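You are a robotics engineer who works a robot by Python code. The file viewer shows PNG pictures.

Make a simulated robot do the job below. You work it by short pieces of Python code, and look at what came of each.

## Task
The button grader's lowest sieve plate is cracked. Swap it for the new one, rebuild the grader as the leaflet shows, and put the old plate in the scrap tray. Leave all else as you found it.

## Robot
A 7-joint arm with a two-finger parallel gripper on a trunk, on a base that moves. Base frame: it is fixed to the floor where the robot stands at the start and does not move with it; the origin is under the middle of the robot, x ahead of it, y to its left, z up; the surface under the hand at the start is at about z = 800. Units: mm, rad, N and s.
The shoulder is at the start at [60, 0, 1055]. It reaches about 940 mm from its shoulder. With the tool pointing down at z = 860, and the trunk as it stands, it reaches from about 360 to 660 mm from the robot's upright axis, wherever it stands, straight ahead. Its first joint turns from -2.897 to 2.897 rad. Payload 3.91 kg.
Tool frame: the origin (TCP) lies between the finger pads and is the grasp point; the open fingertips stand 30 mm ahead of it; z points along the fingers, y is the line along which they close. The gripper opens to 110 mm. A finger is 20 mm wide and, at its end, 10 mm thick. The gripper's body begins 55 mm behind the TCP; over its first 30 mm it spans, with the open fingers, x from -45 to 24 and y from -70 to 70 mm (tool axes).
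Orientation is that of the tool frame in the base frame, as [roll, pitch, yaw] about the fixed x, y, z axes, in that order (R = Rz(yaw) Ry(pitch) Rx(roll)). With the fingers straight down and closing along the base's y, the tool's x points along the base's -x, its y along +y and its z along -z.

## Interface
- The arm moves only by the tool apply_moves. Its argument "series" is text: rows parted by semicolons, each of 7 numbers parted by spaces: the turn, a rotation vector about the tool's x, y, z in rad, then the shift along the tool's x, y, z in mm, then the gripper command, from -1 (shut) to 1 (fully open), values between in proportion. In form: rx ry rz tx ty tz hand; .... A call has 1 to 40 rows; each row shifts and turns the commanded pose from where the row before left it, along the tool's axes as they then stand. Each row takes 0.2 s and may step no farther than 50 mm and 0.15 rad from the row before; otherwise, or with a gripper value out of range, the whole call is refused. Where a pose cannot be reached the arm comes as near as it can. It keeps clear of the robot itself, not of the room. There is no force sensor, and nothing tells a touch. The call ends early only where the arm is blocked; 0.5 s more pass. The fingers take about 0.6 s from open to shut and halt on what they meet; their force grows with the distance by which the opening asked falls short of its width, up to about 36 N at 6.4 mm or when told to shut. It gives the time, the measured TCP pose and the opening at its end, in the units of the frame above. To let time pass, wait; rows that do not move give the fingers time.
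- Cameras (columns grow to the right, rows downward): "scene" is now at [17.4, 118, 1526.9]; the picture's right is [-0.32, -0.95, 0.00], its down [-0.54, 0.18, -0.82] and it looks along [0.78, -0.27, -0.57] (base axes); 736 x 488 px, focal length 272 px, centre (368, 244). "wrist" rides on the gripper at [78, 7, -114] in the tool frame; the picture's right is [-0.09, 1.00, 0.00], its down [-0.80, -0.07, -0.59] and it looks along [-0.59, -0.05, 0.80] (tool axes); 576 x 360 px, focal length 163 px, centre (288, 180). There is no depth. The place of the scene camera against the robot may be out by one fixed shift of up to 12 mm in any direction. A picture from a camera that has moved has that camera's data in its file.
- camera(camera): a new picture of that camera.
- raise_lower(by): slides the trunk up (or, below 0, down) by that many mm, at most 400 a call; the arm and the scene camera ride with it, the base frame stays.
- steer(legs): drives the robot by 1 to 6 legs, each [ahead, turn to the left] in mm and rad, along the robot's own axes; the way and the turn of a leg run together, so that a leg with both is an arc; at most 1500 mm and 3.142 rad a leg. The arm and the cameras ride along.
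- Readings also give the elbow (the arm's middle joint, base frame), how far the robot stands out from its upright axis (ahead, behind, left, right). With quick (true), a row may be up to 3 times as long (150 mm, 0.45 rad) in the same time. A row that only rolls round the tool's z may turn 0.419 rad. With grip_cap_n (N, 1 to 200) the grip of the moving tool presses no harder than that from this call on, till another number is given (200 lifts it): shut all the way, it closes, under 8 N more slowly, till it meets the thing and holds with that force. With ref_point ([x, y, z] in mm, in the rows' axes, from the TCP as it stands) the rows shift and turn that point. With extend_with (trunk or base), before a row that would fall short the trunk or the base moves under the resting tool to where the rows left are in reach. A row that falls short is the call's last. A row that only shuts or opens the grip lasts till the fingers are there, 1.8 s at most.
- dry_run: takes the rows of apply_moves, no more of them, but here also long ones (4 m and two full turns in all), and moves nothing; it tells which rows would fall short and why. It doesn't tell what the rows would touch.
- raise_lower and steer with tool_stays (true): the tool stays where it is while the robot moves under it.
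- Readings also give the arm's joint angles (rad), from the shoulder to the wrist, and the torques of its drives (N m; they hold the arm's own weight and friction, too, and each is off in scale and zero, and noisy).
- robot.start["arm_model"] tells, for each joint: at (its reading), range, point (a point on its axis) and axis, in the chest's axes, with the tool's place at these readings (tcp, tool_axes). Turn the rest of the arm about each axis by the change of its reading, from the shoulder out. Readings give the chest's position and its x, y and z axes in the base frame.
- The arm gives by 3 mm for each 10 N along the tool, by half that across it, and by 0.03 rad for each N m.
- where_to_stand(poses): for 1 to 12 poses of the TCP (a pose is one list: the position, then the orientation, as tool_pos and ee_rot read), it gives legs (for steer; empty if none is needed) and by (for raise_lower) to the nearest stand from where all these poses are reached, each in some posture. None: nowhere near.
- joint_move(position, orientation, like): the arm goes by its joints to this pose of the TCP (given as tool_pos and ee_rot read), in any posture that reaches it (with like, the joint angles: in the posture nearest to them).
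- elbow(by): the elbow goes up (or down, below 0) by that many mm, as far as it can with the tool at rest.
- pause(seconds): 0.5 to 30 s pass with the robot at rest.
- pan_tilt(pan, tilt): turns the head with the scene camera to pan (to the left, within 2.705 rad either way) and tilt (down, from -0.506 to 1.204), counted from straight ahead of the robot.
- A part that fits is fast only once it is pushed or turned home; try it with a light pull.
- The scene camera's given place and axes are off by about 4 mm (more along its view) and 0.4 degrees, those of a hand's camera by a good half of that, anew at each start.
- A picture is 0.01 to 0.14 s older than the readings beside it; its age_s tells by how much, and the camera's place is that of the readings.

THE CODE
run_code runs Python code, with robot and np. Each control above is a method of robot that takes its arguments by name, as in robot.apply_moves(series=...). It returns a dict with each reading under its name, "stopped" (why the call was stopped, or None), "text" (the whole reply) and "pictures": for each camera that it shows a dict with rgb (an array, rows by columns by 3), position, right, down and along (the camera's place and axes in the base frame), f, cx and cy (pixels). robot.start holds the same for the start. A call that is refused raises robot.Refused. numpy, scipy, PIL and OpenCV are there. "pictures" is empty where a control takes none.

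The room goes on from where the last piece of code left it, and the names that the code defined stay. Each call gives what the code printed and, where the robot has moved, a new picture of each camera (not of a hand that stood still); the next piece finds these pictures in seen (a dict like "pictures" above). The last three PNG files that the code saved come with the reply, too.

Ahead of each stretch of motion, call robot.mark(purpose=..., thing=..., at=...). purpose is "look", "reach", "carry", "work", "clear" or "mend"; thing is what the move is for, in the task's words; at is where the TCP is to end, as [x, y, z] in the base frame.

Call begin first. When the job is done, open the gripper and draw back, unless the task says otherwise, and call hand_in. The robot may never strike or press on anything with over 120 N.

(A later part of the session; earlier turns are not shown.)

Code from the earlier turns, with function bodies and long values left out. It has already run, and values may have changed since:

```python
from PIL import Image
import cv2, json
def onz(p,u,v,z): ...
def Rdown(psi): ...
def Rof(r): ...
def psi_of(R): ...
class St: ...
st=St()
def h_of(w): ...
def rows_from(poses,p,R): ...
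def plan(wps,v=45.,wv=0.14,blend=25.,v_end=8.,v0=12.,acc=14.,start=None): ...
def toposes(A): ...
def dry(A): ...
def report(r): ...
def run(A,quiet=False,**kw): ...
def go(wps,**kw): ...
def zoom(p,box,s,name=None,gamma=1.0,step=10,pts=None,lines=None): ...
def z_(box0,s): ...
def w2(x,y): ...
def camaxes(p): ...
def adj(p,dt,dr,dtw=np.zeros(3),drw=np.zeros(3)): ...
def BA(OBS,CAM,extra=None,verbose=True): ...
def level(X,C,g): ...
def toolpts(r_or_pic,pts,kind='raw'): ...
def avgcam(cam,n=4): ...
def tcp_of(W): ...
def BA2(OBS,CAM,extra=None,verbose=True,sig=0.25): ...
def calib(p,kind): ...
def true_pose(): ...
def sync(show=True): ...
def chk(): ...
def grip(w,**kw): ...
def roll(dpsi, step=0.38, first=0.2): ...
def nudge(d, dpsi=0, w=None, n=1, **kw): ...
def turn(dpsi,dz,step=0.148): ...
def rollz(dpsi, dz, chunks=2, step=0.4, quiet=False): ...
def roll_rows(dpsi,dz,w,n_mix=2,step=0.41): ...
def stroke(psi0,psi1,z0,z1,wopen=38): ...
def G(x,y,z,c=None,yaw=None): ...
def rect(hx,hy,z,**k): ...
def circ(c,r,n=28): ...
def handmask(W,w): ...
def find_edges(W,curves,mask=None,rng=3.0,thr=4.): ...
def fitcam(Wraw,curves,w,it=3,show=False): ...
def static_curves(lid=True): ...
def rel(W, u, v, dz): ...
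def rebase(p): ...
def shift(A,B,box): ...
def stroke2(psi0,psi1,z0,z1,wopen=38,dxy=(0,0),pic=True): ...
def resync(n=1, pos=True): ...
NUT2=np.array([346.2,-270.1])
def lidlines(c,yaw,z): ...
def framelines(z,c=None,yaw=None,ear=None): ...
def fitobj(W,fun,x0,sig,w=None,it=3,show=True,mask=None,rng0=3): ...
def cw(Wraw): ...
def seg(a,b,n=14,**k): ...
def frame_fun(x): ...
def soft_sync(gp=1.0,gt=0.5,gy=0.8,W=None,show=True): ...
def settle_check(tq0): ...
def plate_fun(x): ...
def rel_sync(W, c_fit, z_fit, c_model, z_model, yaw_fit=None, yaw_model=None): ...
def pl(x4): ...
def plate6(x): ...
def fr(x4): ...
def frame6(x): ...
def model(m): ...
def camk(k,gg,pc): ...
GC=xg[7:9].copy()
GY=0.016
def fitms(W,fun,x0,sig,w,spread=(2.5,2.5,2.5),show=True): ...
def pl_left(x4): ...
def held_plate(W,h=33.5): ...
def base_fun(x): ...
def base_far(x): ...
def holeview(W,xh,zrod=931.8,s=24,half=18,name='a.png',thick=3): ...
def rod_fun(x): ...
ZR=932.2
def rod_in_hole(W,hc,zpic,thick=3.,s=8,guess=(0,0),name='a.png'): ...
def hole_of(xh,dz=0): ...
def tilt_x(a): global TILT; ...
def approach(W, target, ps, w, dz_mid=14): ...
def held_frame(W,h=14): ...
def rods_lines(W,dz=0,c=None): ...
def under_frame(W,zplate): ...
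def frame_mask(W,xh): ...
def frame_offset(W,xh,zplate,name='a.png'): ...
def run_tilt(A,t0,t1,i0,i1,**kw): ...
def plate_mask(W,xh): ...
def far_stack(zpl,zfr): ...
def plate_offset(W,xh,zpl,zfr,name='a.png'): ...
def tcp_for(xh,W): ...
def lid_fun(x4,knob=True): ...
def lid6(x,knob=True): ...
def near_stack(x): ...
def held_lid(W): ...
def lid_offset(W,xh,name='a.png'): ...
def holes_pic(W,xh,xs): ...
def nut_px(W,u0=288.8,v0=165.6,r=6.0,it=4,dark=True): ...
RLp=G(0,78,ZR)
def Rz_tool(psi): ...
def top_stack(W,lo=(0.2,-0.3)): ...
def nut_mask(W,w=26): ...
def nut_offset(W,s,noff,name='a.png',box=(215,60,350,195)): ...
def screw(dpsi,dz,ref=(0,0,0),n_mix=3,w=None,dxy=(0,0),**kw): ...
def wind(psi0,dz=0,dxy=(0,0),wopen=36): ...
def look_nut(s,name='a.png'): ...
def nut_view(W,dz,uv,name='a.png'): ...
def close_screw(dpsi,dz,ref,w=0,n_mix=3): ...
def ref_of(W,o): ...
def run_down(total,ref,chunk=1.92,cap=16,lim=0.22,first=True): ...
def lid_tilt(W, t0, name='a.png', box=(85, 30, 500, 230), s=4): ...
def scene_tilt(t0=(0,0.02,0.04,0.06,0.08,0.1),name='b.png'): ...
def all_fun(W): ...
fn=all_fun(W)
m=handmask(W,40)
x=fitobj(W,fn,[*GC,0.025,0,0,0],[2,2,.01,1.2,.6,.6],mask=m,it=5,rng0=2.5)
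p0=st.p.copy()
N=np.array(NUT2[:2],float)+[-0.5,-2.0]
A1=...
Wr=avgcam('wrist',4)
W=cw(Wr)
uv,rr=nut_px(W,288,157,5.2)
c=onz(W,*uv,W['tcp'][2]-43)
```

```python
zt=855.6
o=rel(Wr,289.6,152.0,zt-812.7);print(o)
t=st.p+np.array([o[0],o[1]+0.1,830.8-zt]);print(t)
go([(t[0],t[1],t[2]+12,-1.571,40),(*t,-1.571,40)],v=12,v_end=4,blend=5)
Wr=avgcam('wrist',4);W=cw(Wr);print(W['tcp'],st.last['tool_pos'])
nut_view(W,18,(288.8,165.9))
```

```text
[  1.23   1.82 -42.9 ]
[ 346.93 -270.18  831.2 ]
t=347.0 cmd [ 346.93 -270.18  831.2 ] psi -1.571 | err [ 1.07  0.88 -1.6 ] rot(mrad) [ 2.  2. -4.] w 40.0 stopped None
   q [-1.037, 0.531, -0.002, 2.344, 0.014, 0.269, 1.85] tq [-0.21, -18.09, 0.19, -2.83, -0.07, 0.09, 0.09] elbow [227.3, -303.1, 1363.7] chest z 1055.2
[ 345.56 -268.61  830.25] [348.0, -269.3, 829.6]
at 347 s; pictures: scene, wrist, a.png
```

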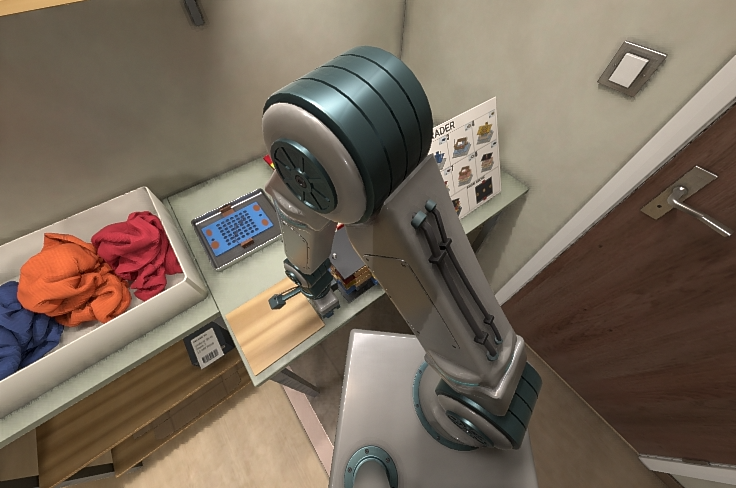

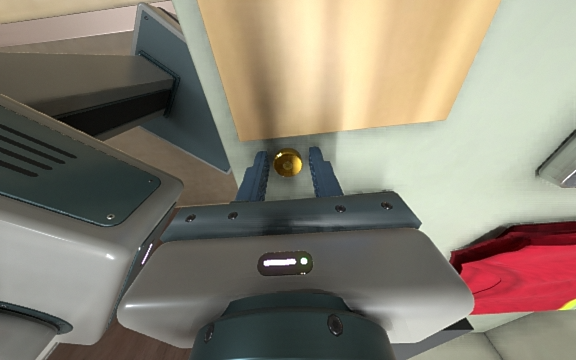

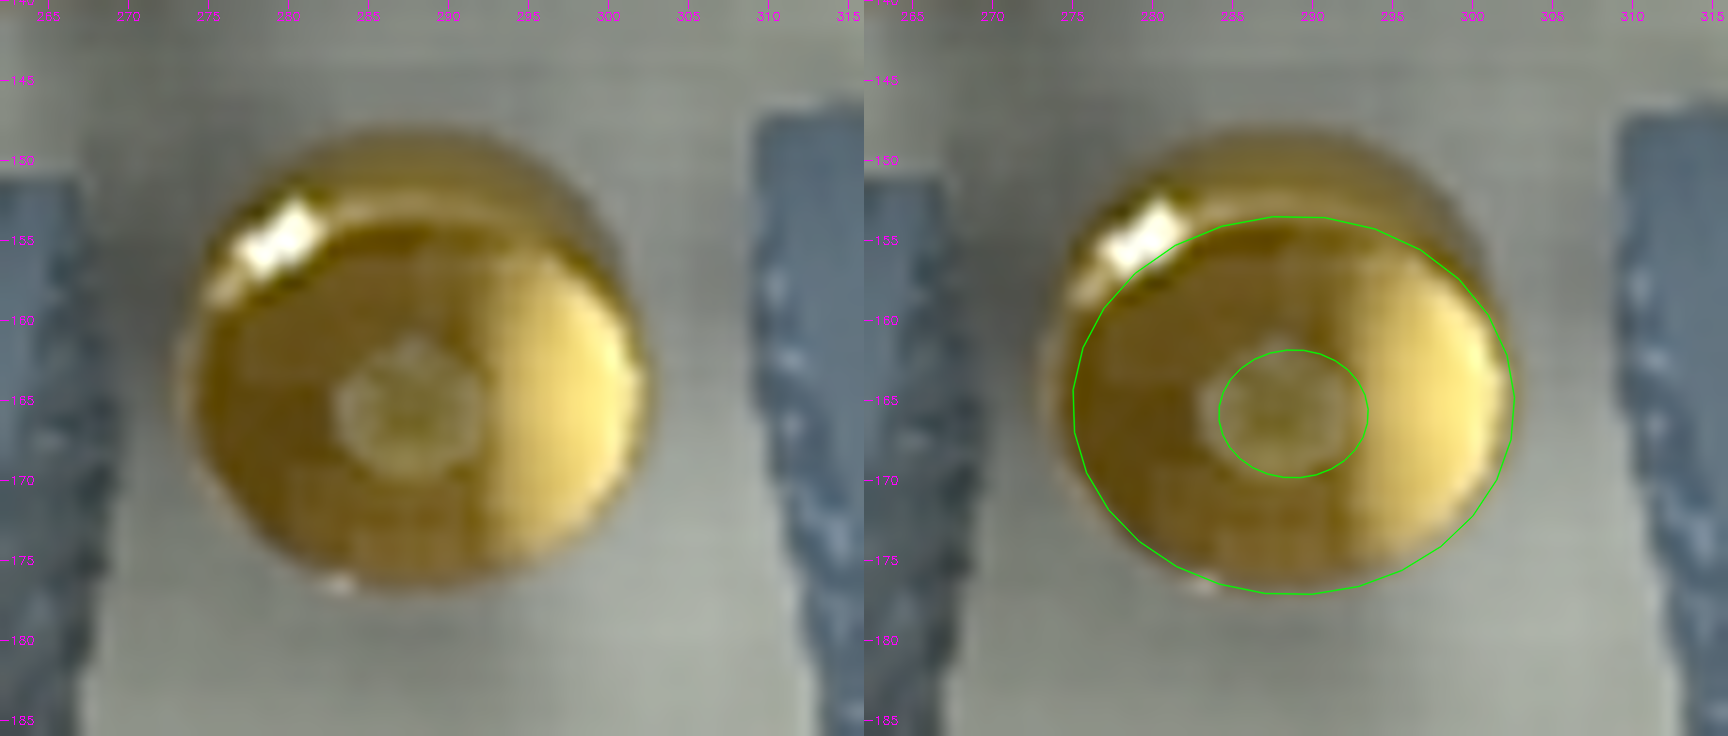

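```python
grip(0)
Wr=avgcam('wrist',5);W=cw(Wr);print(W['tcp'],st.last['tool_pos'])
im0=zoom(W,(262,140,316,186),16,None,0.6,step=5)
NOFF=np.array([0.4,0.0,17.5])
psN=0.3
T=RLp[:2]+[-0.3,0.2]-(Rz_tool(psN)@NOFF)[:2]+[1.0,-1.0];print(T)
p0=st.p.copy()
A1=plan([(p0[0],p0[1],860,st.psi,0,22),(p0[0],p0[1]+1,915,st.psi,0,36),(p0[0]+5,p0[1]-8,982,st.psi+0.45,0),(T[0]-3,T[1]+5,985,psN-0.12,0),(T[0],T[1],972,psN,0,20)],v=40,wv=0.145,v0=6,blend=[8,12,25,10],v_end=5)
print(len(A1));print(A1.round(2))
robot.mark(purpose='carry',thing='second nut, onto the left rod',at=[RLp[0],RLp[1],956])
r=run(A1)
def top_stack2(W):
    cam=W['position'];Rm=np.array([[np.cos(GY),np.sin(GY)],[-np.sin(GY),np.cos(GY)]]);cl=Rm@(cam[:2]-np.array(GC[:2]))
    def fun(x):
        cx,cy,yaw,dz,px,py,pyaw=x;k=dict(c=(cx,cy),yaw=yaw);kp=dict(c=(cx+px,cy+py),yaw=yaw+pyaw);L=[]
        for s in(1,-1):
            z=917.4+dz-(2.5 if s*cl[0]>62 else 0);L.append(seg((62*s,-90,z),(62*s,90,z),60,**kp))
            z=917.4+dz-(2.5 if s*cl[1]>92 else 0);L.append(seg((-60,92*s,z),(60,92*s,z),44,**kp))
            if s*cl[1]>40:
                z=803.5+dz-(6 if s*cl[1]>100 else 0);L.append(seg((-72,100*s,z),(72,100*s,z),40,**k))
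            if s*cl[0]>40:
                z=803.5+dz-(6 if s*cl[0]>75 else 0);L.append(seg((75*s,97,z),(75*s,45,z),16,**k));L.append(seg((75*s,-97,z),(75*s,-55,z),16,**k))
        return L
    return fun
def nut_offset2(W,s,noff,name='a.png',box=(150,50,350,195),sc=9):
    fn=top_stack2(W);m=nut_mask(W)
    x=fitobj(W,fn,[*GC,GY,0,0,0,0.005],[2,2,.005,1.2,.6,.6,.008],mask=m,it=5,rng0=2.5)
    rod=G(0,78*s,ZR+x[3],c=x[:2],yaw=x[2]);top=W['tcp']+W['R']@noff;bot=top+W['R'][:,2]*15.2
    print('rod-nut',rod[:2]-bot[:2],'gap %.1f'%(bot[2]-rod[2]),'tcp true z %.1f'%(W['tcp'][2]-x[3]))
    _=zoom(W,box,sc,name,0.7,lines=fn(x)+circ([*rod[:2],917.4+x[3]],4)+circ(top,4.4)+circ(G(0,-78*s,ZR+x[3],c=x[:2],yaw=x[2]),3))
    return rod[:2]-bot[:2],bot[2]-rod[2],x
Wr=avgcam('wrist',5);W=cw(Wr);print(W['tcp'],st.last['tool_pos'])
d,gap,xs=nut_offset2(W,1,NOFF,box=(120,30,330,195))
Image.fromarray(np.hstack([im0,zoom(W,(262,134,316,180),16,None,0.6,step=5,lines=circ([*G(0,78,0,c=xs[:2],yaw=xs[2])[:2],917.4+xs[3]],4))])).save('b.png')
```

```text
grip -> 26.4 t 347.5 None
[ 345.56 -268.53  830.17] [348.1, -269.2, 829.6]
[ 392.16 -345.17]
18
[[ 346.93 -270.18  843.59   -1.57    0.  ]
 [ 346.93 -270.05  867.03   -1.57    0.  ]
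 [ 346.93 -269.44  900.67   -1.57    0.  ]
 [ 348.01 -271.13  929.49   -1.47    0.  ]
 [ 349.57 -273.94  950.41   -1.33    0.  ]
 [ 351.15 -276.78  971.19   -1.19    0.  ]
 [ 353.92 -281.5   981.97   -1.05    0.  ]
 [ 357.92 -288.16  982.48   -0.91    0.  ]
 [ 361.94 -294.86  982.81   -0.77    0.  ]
 [ 365.96 -301.55  983.13   -0.63    0.  ]
 [ 369.99 -308.25  983.46   -0.49    0.  ]
 [ 374.01 -314.95  983.78   -0.35    0.  ]
 [ 378.03 -321.64  984.1    -0.21    0.  ]
 [ 382.05 -328.34  984.43   -0.07    0.  ]
 [ 386.07 -335.03  984.75    0.07    0.  ]
 [ 389.26 -340.33  983.72    0.18    0.  ]
 [ 391.13 -343.45  976.49    0.26    0.  ]
 [ 392.16 -345.17  972.      0.3     0.  ]]
t=351.5 cmd [ 392.16 -345.17  972.  ] psi 0.300 | err [ 0.24 -0.83  0.3 ] rot(mrad) [ 1.  5. -6.] w 26.4 stopped None
   q [-0.627, 0.241, 0.204, 2.183, -0.07, 0.726, -0.164] tq [0.34, -15.16, 0.67, -5.18, -0.11, 0.08, 0.06] elbow [132.4, -376.9, 1415.1] chest z 1055.1
[ 393.67 -344.01  971.55] [392.4, -346.0, 972.3]
fit [393.7692, -422.5762, 0.017, 0.219, 1.3606, 0.8098, 0.0021] n 208 med 0.17
rod-nut [-0.78 -0.47] gap 6.4 tcp true z 971.3
at 351 s; pictures: scene, wrist, a.png, b.png
```

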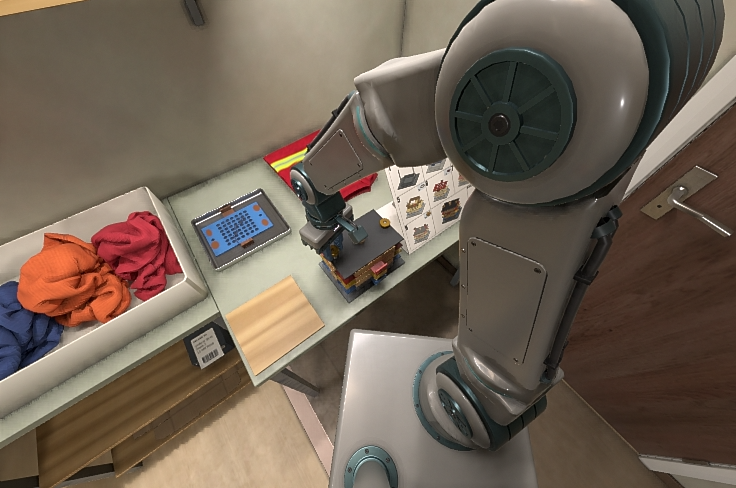

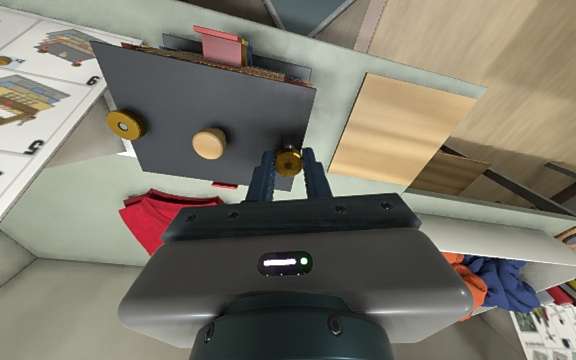

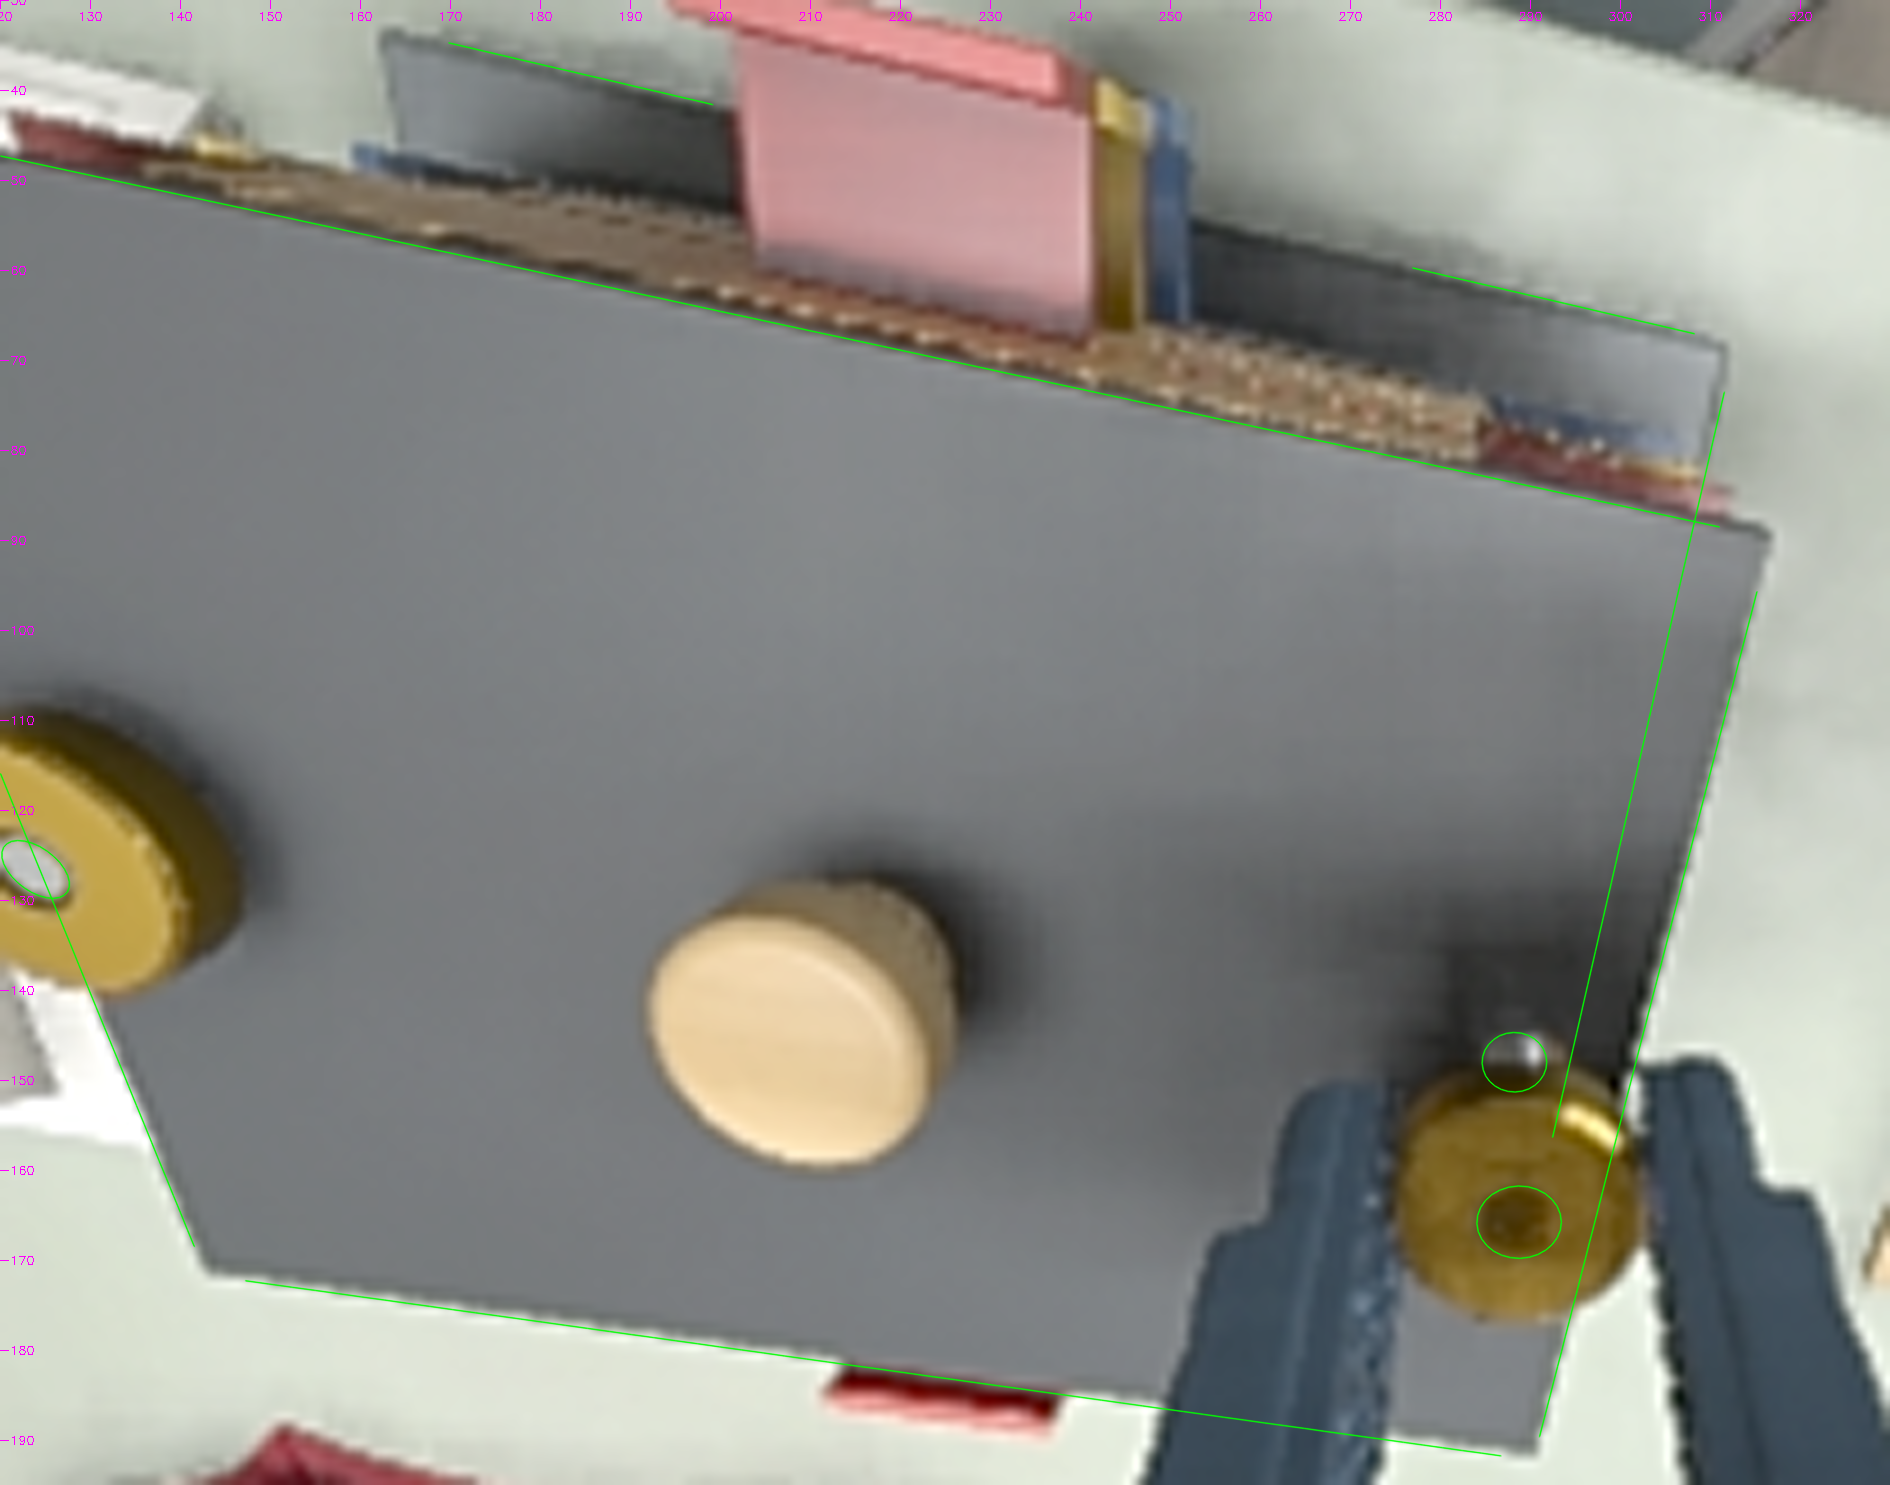

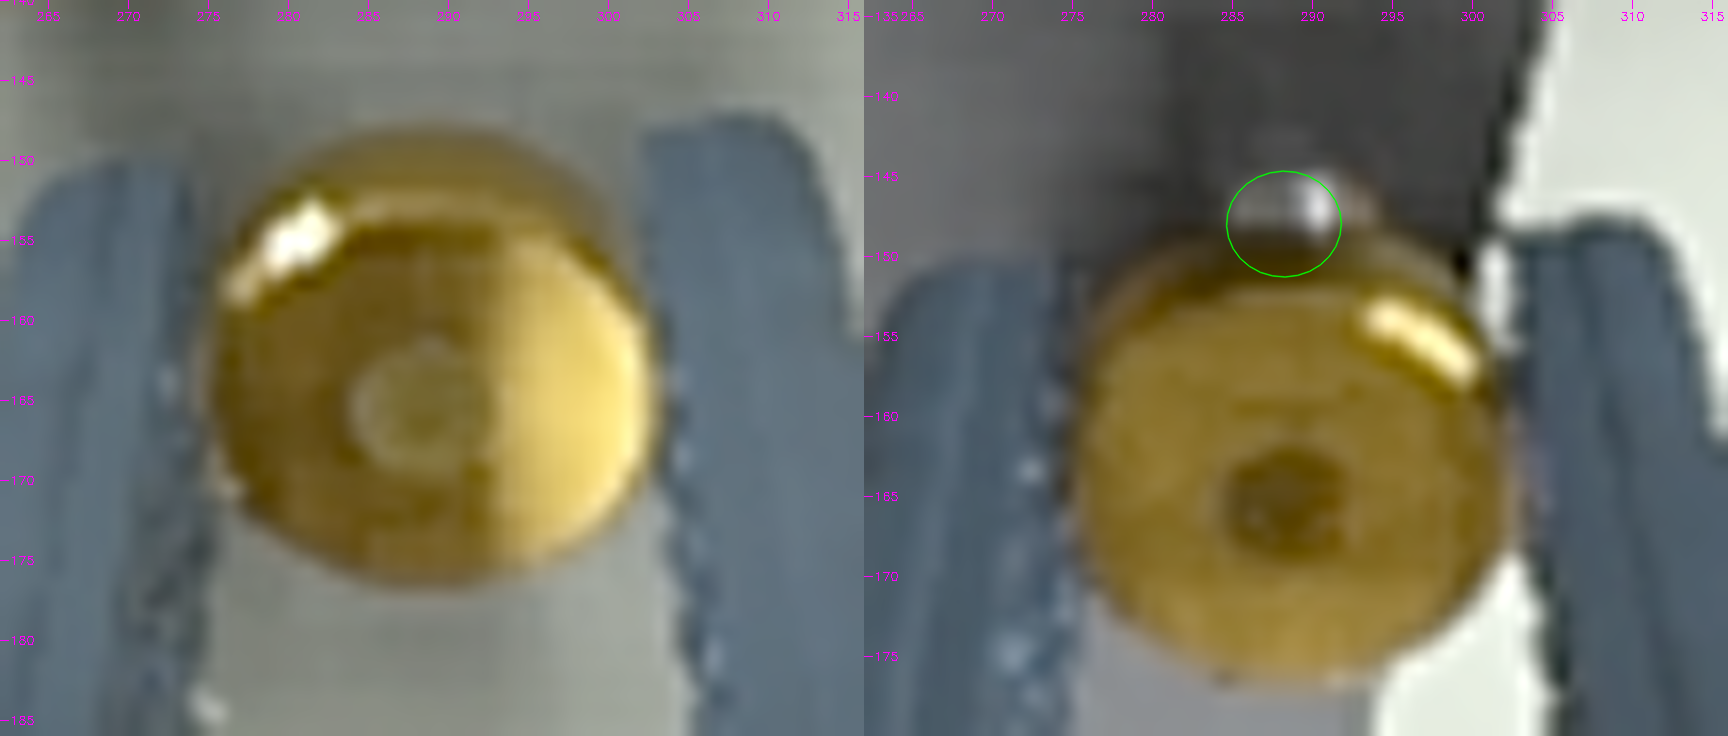

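```python
r=nudge([-1.1,-0.3,-4.4],n=2)
Wr=avgcam('wrist',5);W=cw(Wr);print(W['tcp'],st.last['tool_pos'])
d,gap,xs=nut_offset2(W,1,NOFF,box=(110,30,330,195),sc=8)
```

```text
t=352.3 cmd [ 391.06 -345.47  967.6 ] psi 0.300 | err [-0.06 -0.43  0.1 ] rot(mrad) [ 2.  4. -9.] w 26.4 stopped None
   q [-0.627, 0.248, 0.202, 2.19, -0.073, 0.712, -0.161] tq [-0.38, -14.16, 0.55, -5.32, -0.21, 0.03, 0.1] elbow [138.4, -379.1, 1412.9] chest z 1055.1
[ 391.48 -343.81  967.41] [391.0, -345.9, 967.7]
fit [392.6433, -421.2795, 0.0165, 0.1957, 1.2722, 0.4493, 0.0019] n 213 med 0.15
rod-nut [0.28 0.55] gap 2.3 tcp true z 967.2
at 352 s; pictures: scene, wrist, a.png
```

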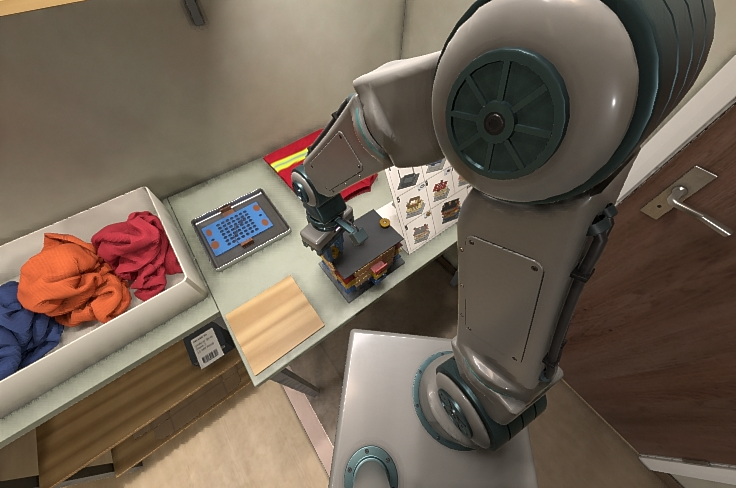

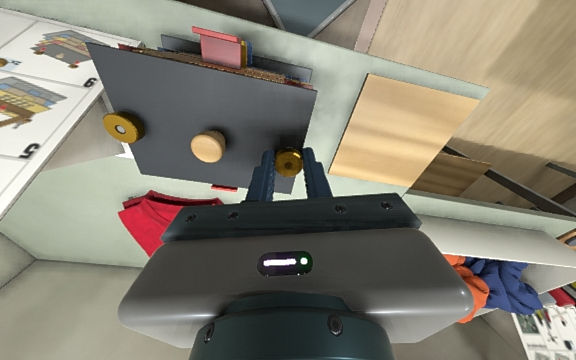

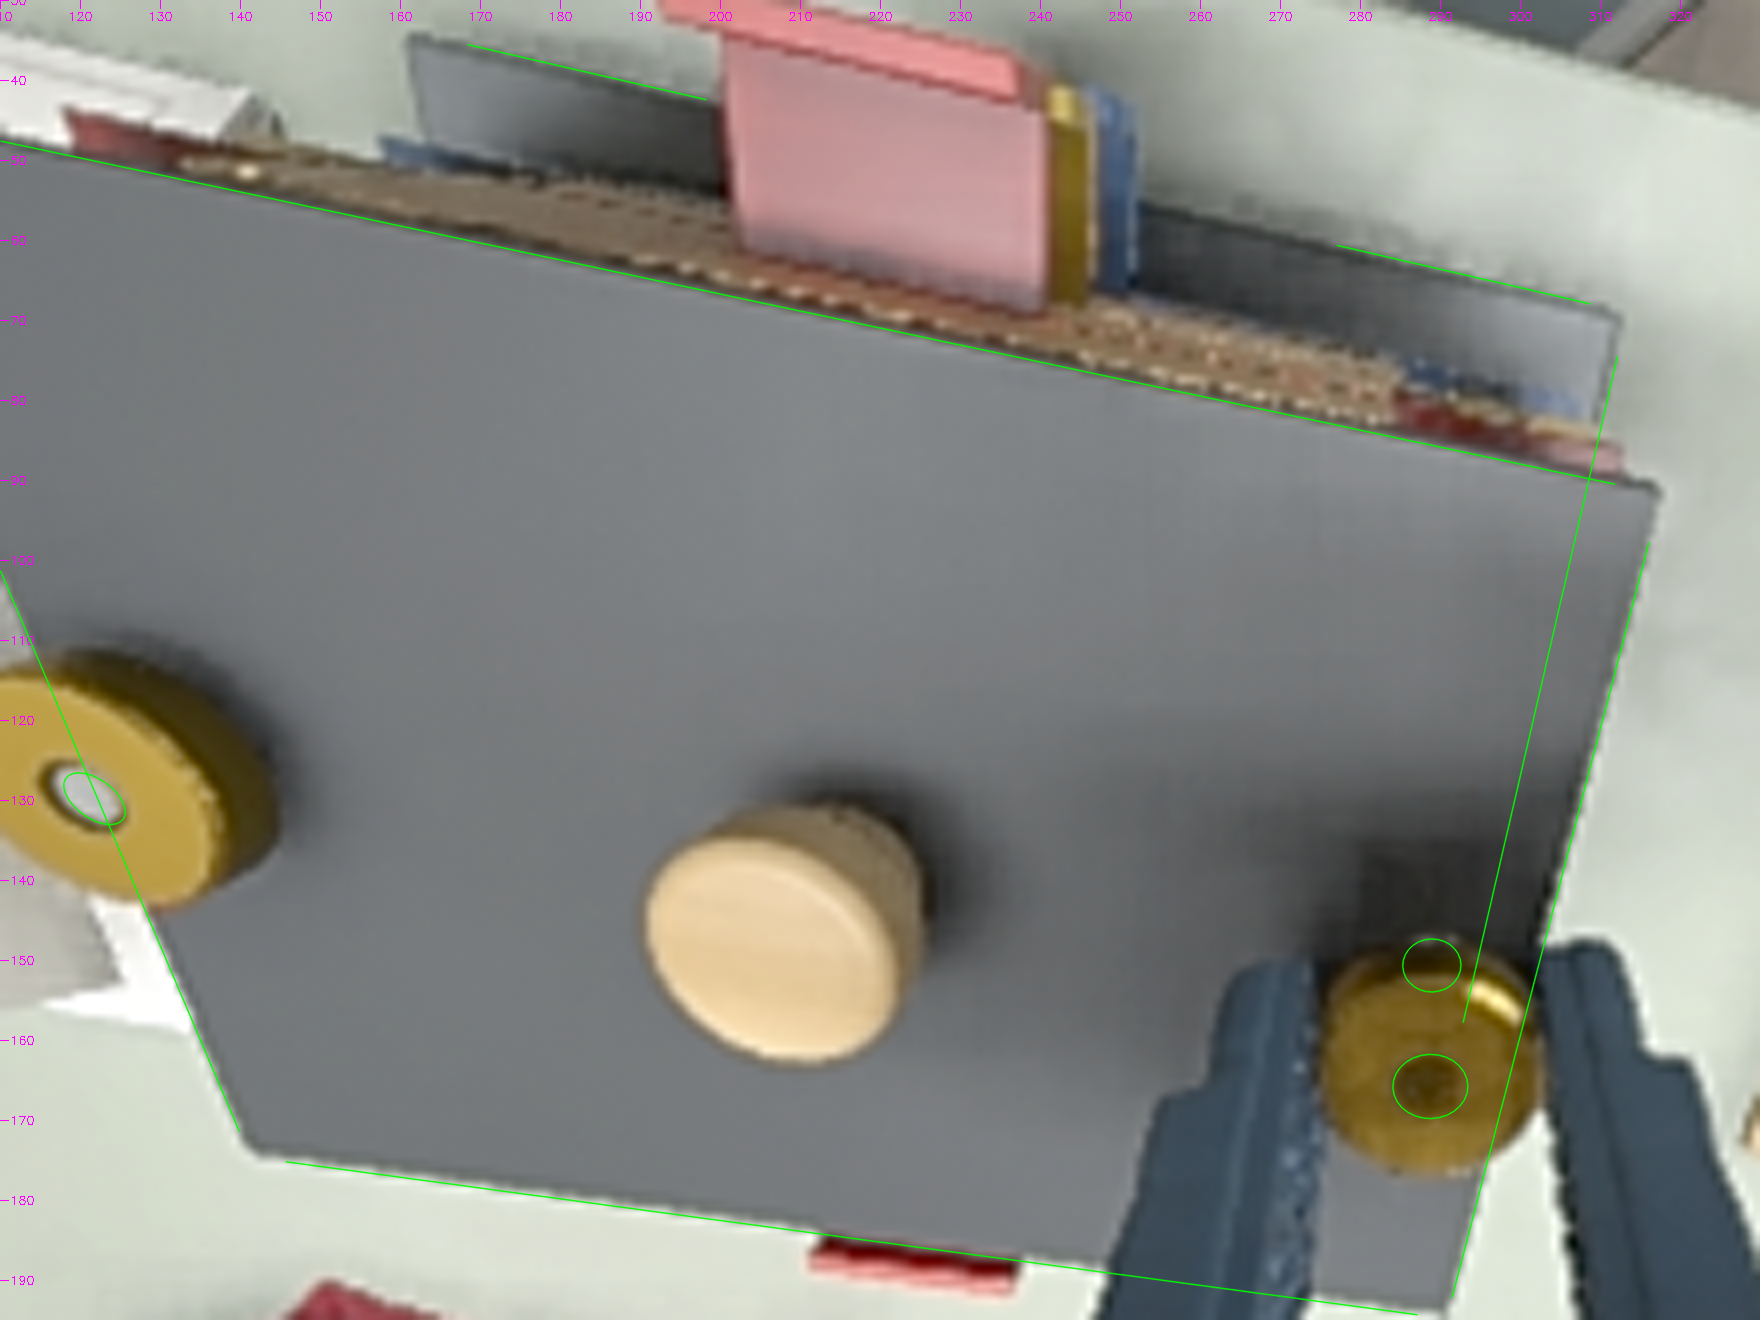

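```python
tq0=st.last['joint torques'][1]
p0=st.p.copy()
A=[np.r_[p0+[0.1,0.15,-dz],st.psi,0] for dz in (1.2,2.7,4.4,6.4,8.6,10.8)]
r=run(A);settle_check(tq0)
Wr=avgcam('wrist',4);W=cw(Wr);print(W['tcp'],st.last['tool_pos'])
d,gap,xs=nut_offset2(W,1,NOFF,name=None)
nut_view(W,17.5,(288.8,165.7))
```

```text
t=353.8 cmd [ 391.16 -345.32  956.8 ] psi 0.300 | err [-0.46 -0.48 -0.3 ] rot(mrad) [-0.  3. -9.] w 26.4 stopped None
   q [-0.632, 0.269, 0.201, 2.201, -0.082, 0.682, -0.15] tq [-0.66, -12.89, 0.66, -5.14, -0.08, -0.53, 0.09] elbow [146.3, -378.2, 1411.9] chest z 1055.2
  dz -0.3 tq2 change 1.3
[ 390.14 -345.65  956.7 ] [390.7, -345.8, 956.5]
fit [391.5661, -423.5595, 0.0177, -0.2137, 1.5796, 0.883, 0.0018] n 201 med 0.18
rod-nut [0.55 0.18] gap -8.0 tcp true z 956.9
at 354 s; pictures: scene, wrist, a.png
```

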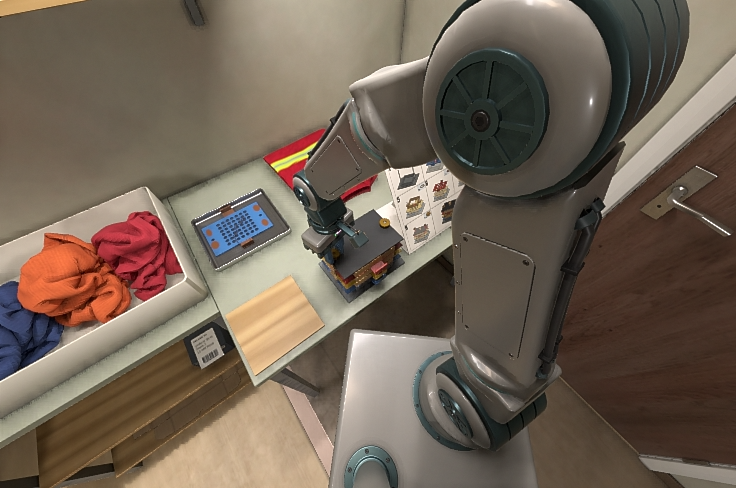

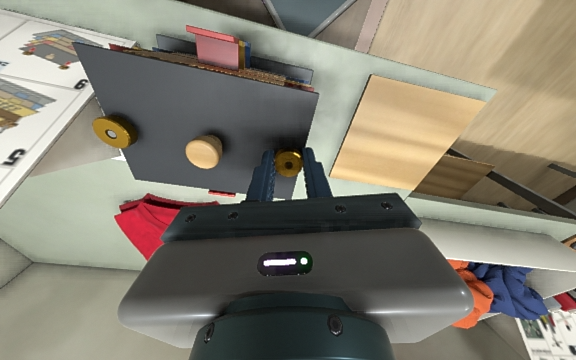

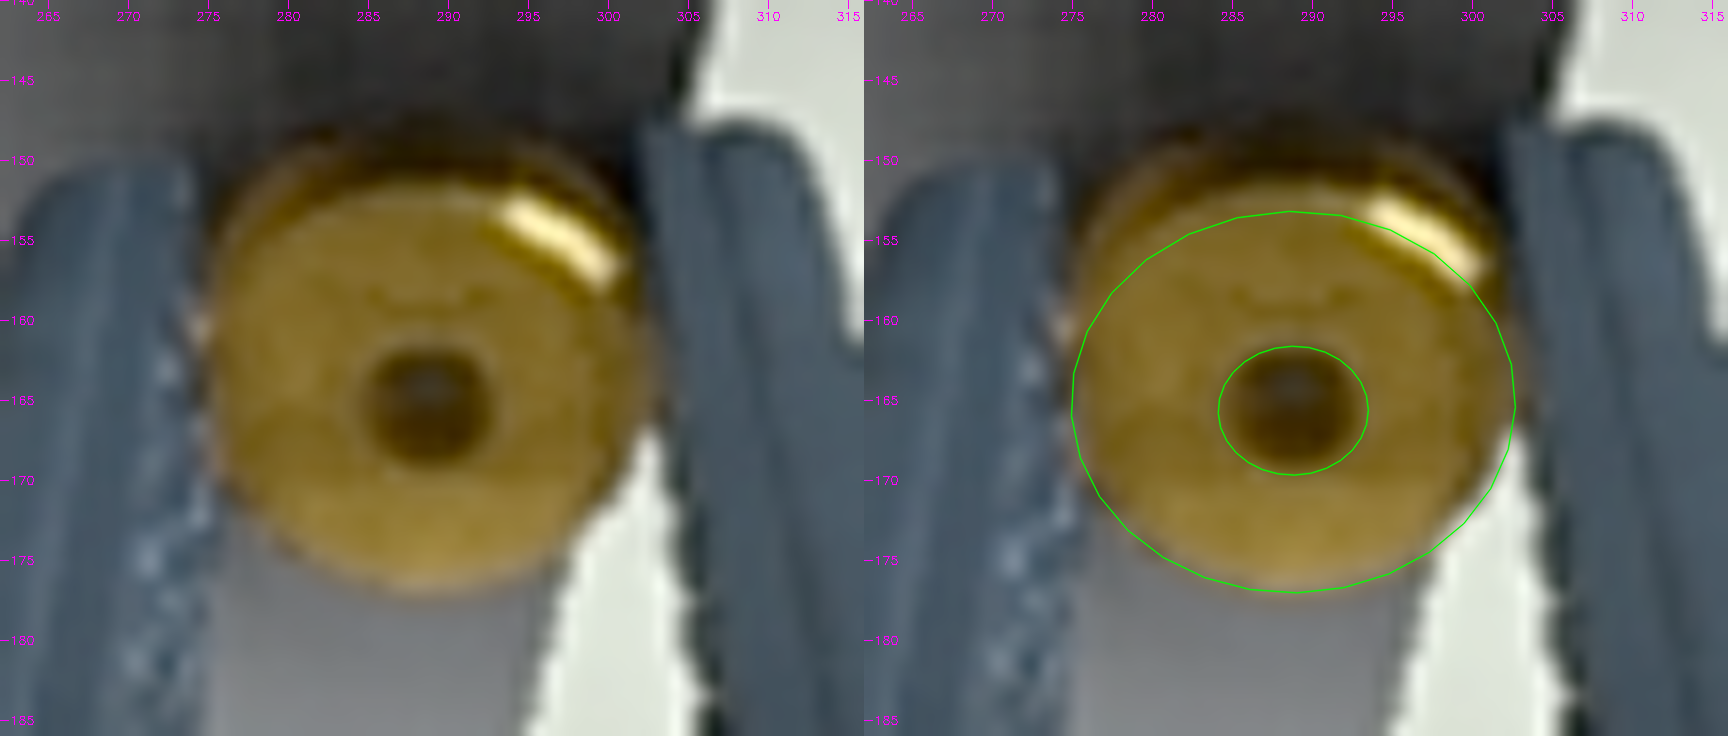

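```python
robot.mark(purpose='work',thing='second nut, screw it down',at=[RLp[0],RLp[1],950.5])
r=screw(-3.45,-1.6,ref=(0.4,0,0),n_mix=2,dxy=(0.2,0.1))
def look2(s):
    Wr=avgcam('wrist',4);W=cw(Wr)
    fn=top_stack2(W);m=handmask(W,st.w if st.w>26 else 26);cv2.circle(m,(289,162),17,1,-1)
    x=fitobj(W,fn,[*GC,GY,0,1.0,0.5,0.002],[2,2,.003,1.2,.5,.5,.006],mask=m,it=4,rng0=2.5,show=False)
    rod=G(0,78*s,ZR+x[3],c=x[:2],yaw=x[2]);ax=W['tcp']+W['R'][:,2]*22
    print('stack',np.round(x,3).tolist(),'rod-axis',rod[:2]-ax[:2],'tcp true z %.1f'%(W['tcp'][2]-x[3]))
    return W,x,rod[:2]-ax[:2]
W,xs,o=look2(1);nut_view(W,17.5,(288.8,165.7))
TURN2=3.45
```

```text
t=356.2 cmd [ 390.58 -345.34  955.2 ] psi -3.150 | err [0.92 0.44 1.7 ] rot(mrad) [ 3. -5. -4.] w 26.4 stopped None
   q [-1.292, 0.302, -0.546, 2.206, 0.251, 0.686, 2.976] tq [-0.19, -11.14, -0.69, -3.67, -0.39, 0.47, 0.13] elbow [142.4, -312.3, 1406.2] chest z 1055.3
stack [392.148, -421.297, 0.016, 0.253, 0.904, 0.791, 0.004] rod-axis [-0.21  0.53] tcp true z 956.0
at 356 s; pictures: scene, wrist, a.png
```

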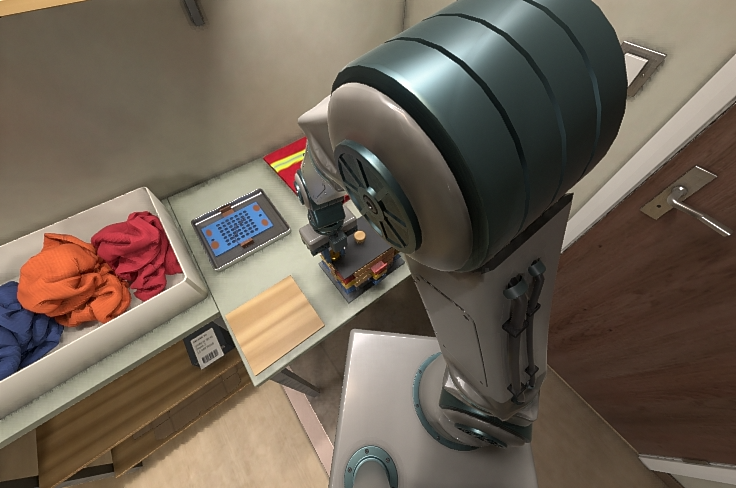

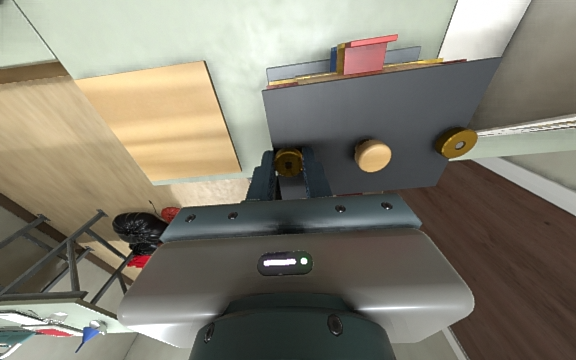

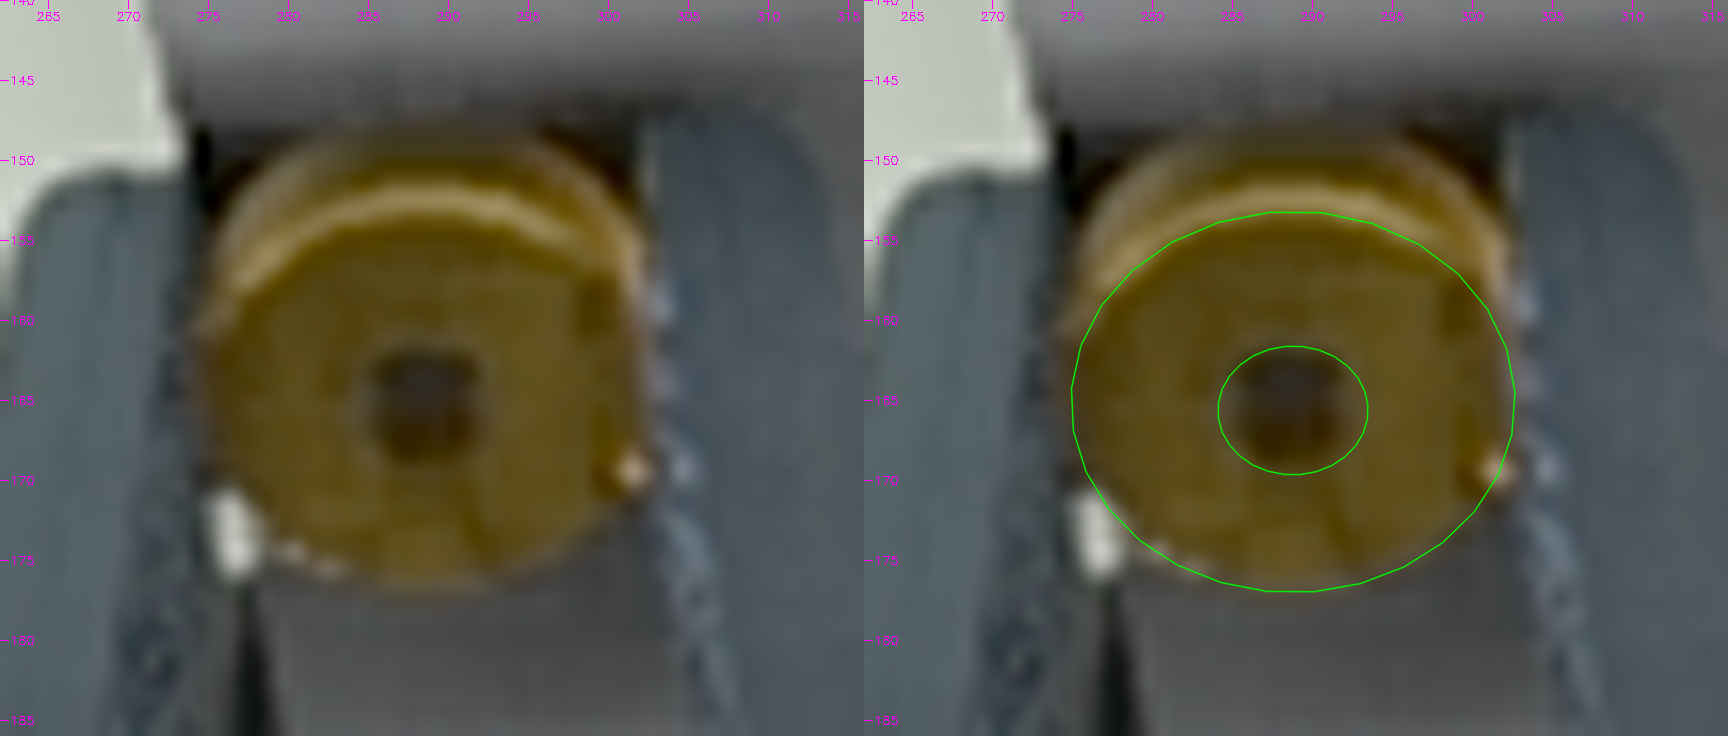

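```python
AX=np.array([391.2,-345.0]);ims=[]
for k in range(2):
    wind(3.15,dz=0.7 if k==0 else 0.0,dxy=AX-st.p[:2])
    W,xs,o=look2(1);ims.append(zoom(W,(262,140,316,186),12,None,0.6,step=5))
    ref,side=ref_of(W,o);print(ref,side)
    assert abs(side)<1.8 and abs(ref[0])<2.5
    c=close_screw(-6.3,-1.28,ref*0.6);TURN2+=6.3
    W,xs,o=look2(1);ims.append(zoom(W,(262,140,316,186),12,None,0.6,step=5))
    if abs(st.last['joint torques'][6])>0.25: print('torque');break
Image.fromarray(np.vstack([np.hstack(ims[i:i+2]) for i in range(0,len(ims),2)])).save('a.png')
```

```text
t=360.3 cmd [ 391.2 -345.   955.9] psi 3.150 | err [ 0.5 -0.8 -0.6] rot(mrad) [-2.  4.  3.] w 36.5 stopped None
   q [-0.168, 0.347, 0.74, 2.204, -0.361, 0.712, -2.744] tq [-0.12, -13.45, 1.57, -5.1, 0.05, 0.15, 0.1] elbow [152.5, -434.5, 1403.9] chest z 1055.4
stack [392.967, -422.014, 0.017, -0.192, 0.801, 0.683, 0.004] rod-axis [0.79 0.1 ] tcp true z 954.6
[0.79 0.   0.  ] -0.0962374882976028
t=364.8 cmd [ 391.2  -344.99  954.62] psi -3.150 | err [-0.8  -0.31 -0.32] rot(mrad) [-0.  2. -8.] w 26.2 stopped None
   q [-1.319, 0.316, -0.579, 2.208, 0.272, 0.686, 2.96] tq [-0.97, -15.56, -0.78, -5.82, 0.14, -0.13, 0.08] elbow [147.1, -306.0, 1406.6] chest z 1055.2
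stack [391.346, -421.354, 0.015, 0.546, 0.862, 1.012, 0.003] rod-axis [0.7  0.34] tcp true z 953.2
t=368.9 cmd [ 391.2  -345.    954.62] psi 3.150 | err [ 0.9  -0.3   0.38] rot(mrad) [ 2. -1. -4.] w 36.0 stopped None
   q [-0.206, 0.34, 0.693, 2.204, -0.337, 0.7, -2.763] tq [-0.57, -14.04, 1.47, -4.98, 0.05, 0.06, 0.11] elbow [153.0, -428.5, 1400.8] chest z 1055.3
stack [391.841, -421.488, 0.017, -0.507, 0.93, 0.682, 0.004] rod-axis [-0.06  0.96] tcp true z 953.4
[-0.06  0.    0.  ] -0.957666813246451
t=373.4 cmd [ 391.2  -345.    953.34] psi -3.150 | err [ 0.6  -0.3  -0.24] rot(mrad) [ 1. -1. -8.] w 26.0 stopped None
   q [-1.351, 0.326, -0.616, 2.206, 0.298, 0.688, 2.936] tq [-1.4, -14.58, -0.5, -3.99, 0.26, 0.6, 0.13] elbow [145.4, -300.7, 1405.8] chest z 1054.9
stack [391.83, -421.684, 0.017, 0.142, 0.945, 1.01, 0.004] rod-axis [-0.21  0.26] tcp true z 952.1
at 373 s; pictures: scene, wrist, a.png
```

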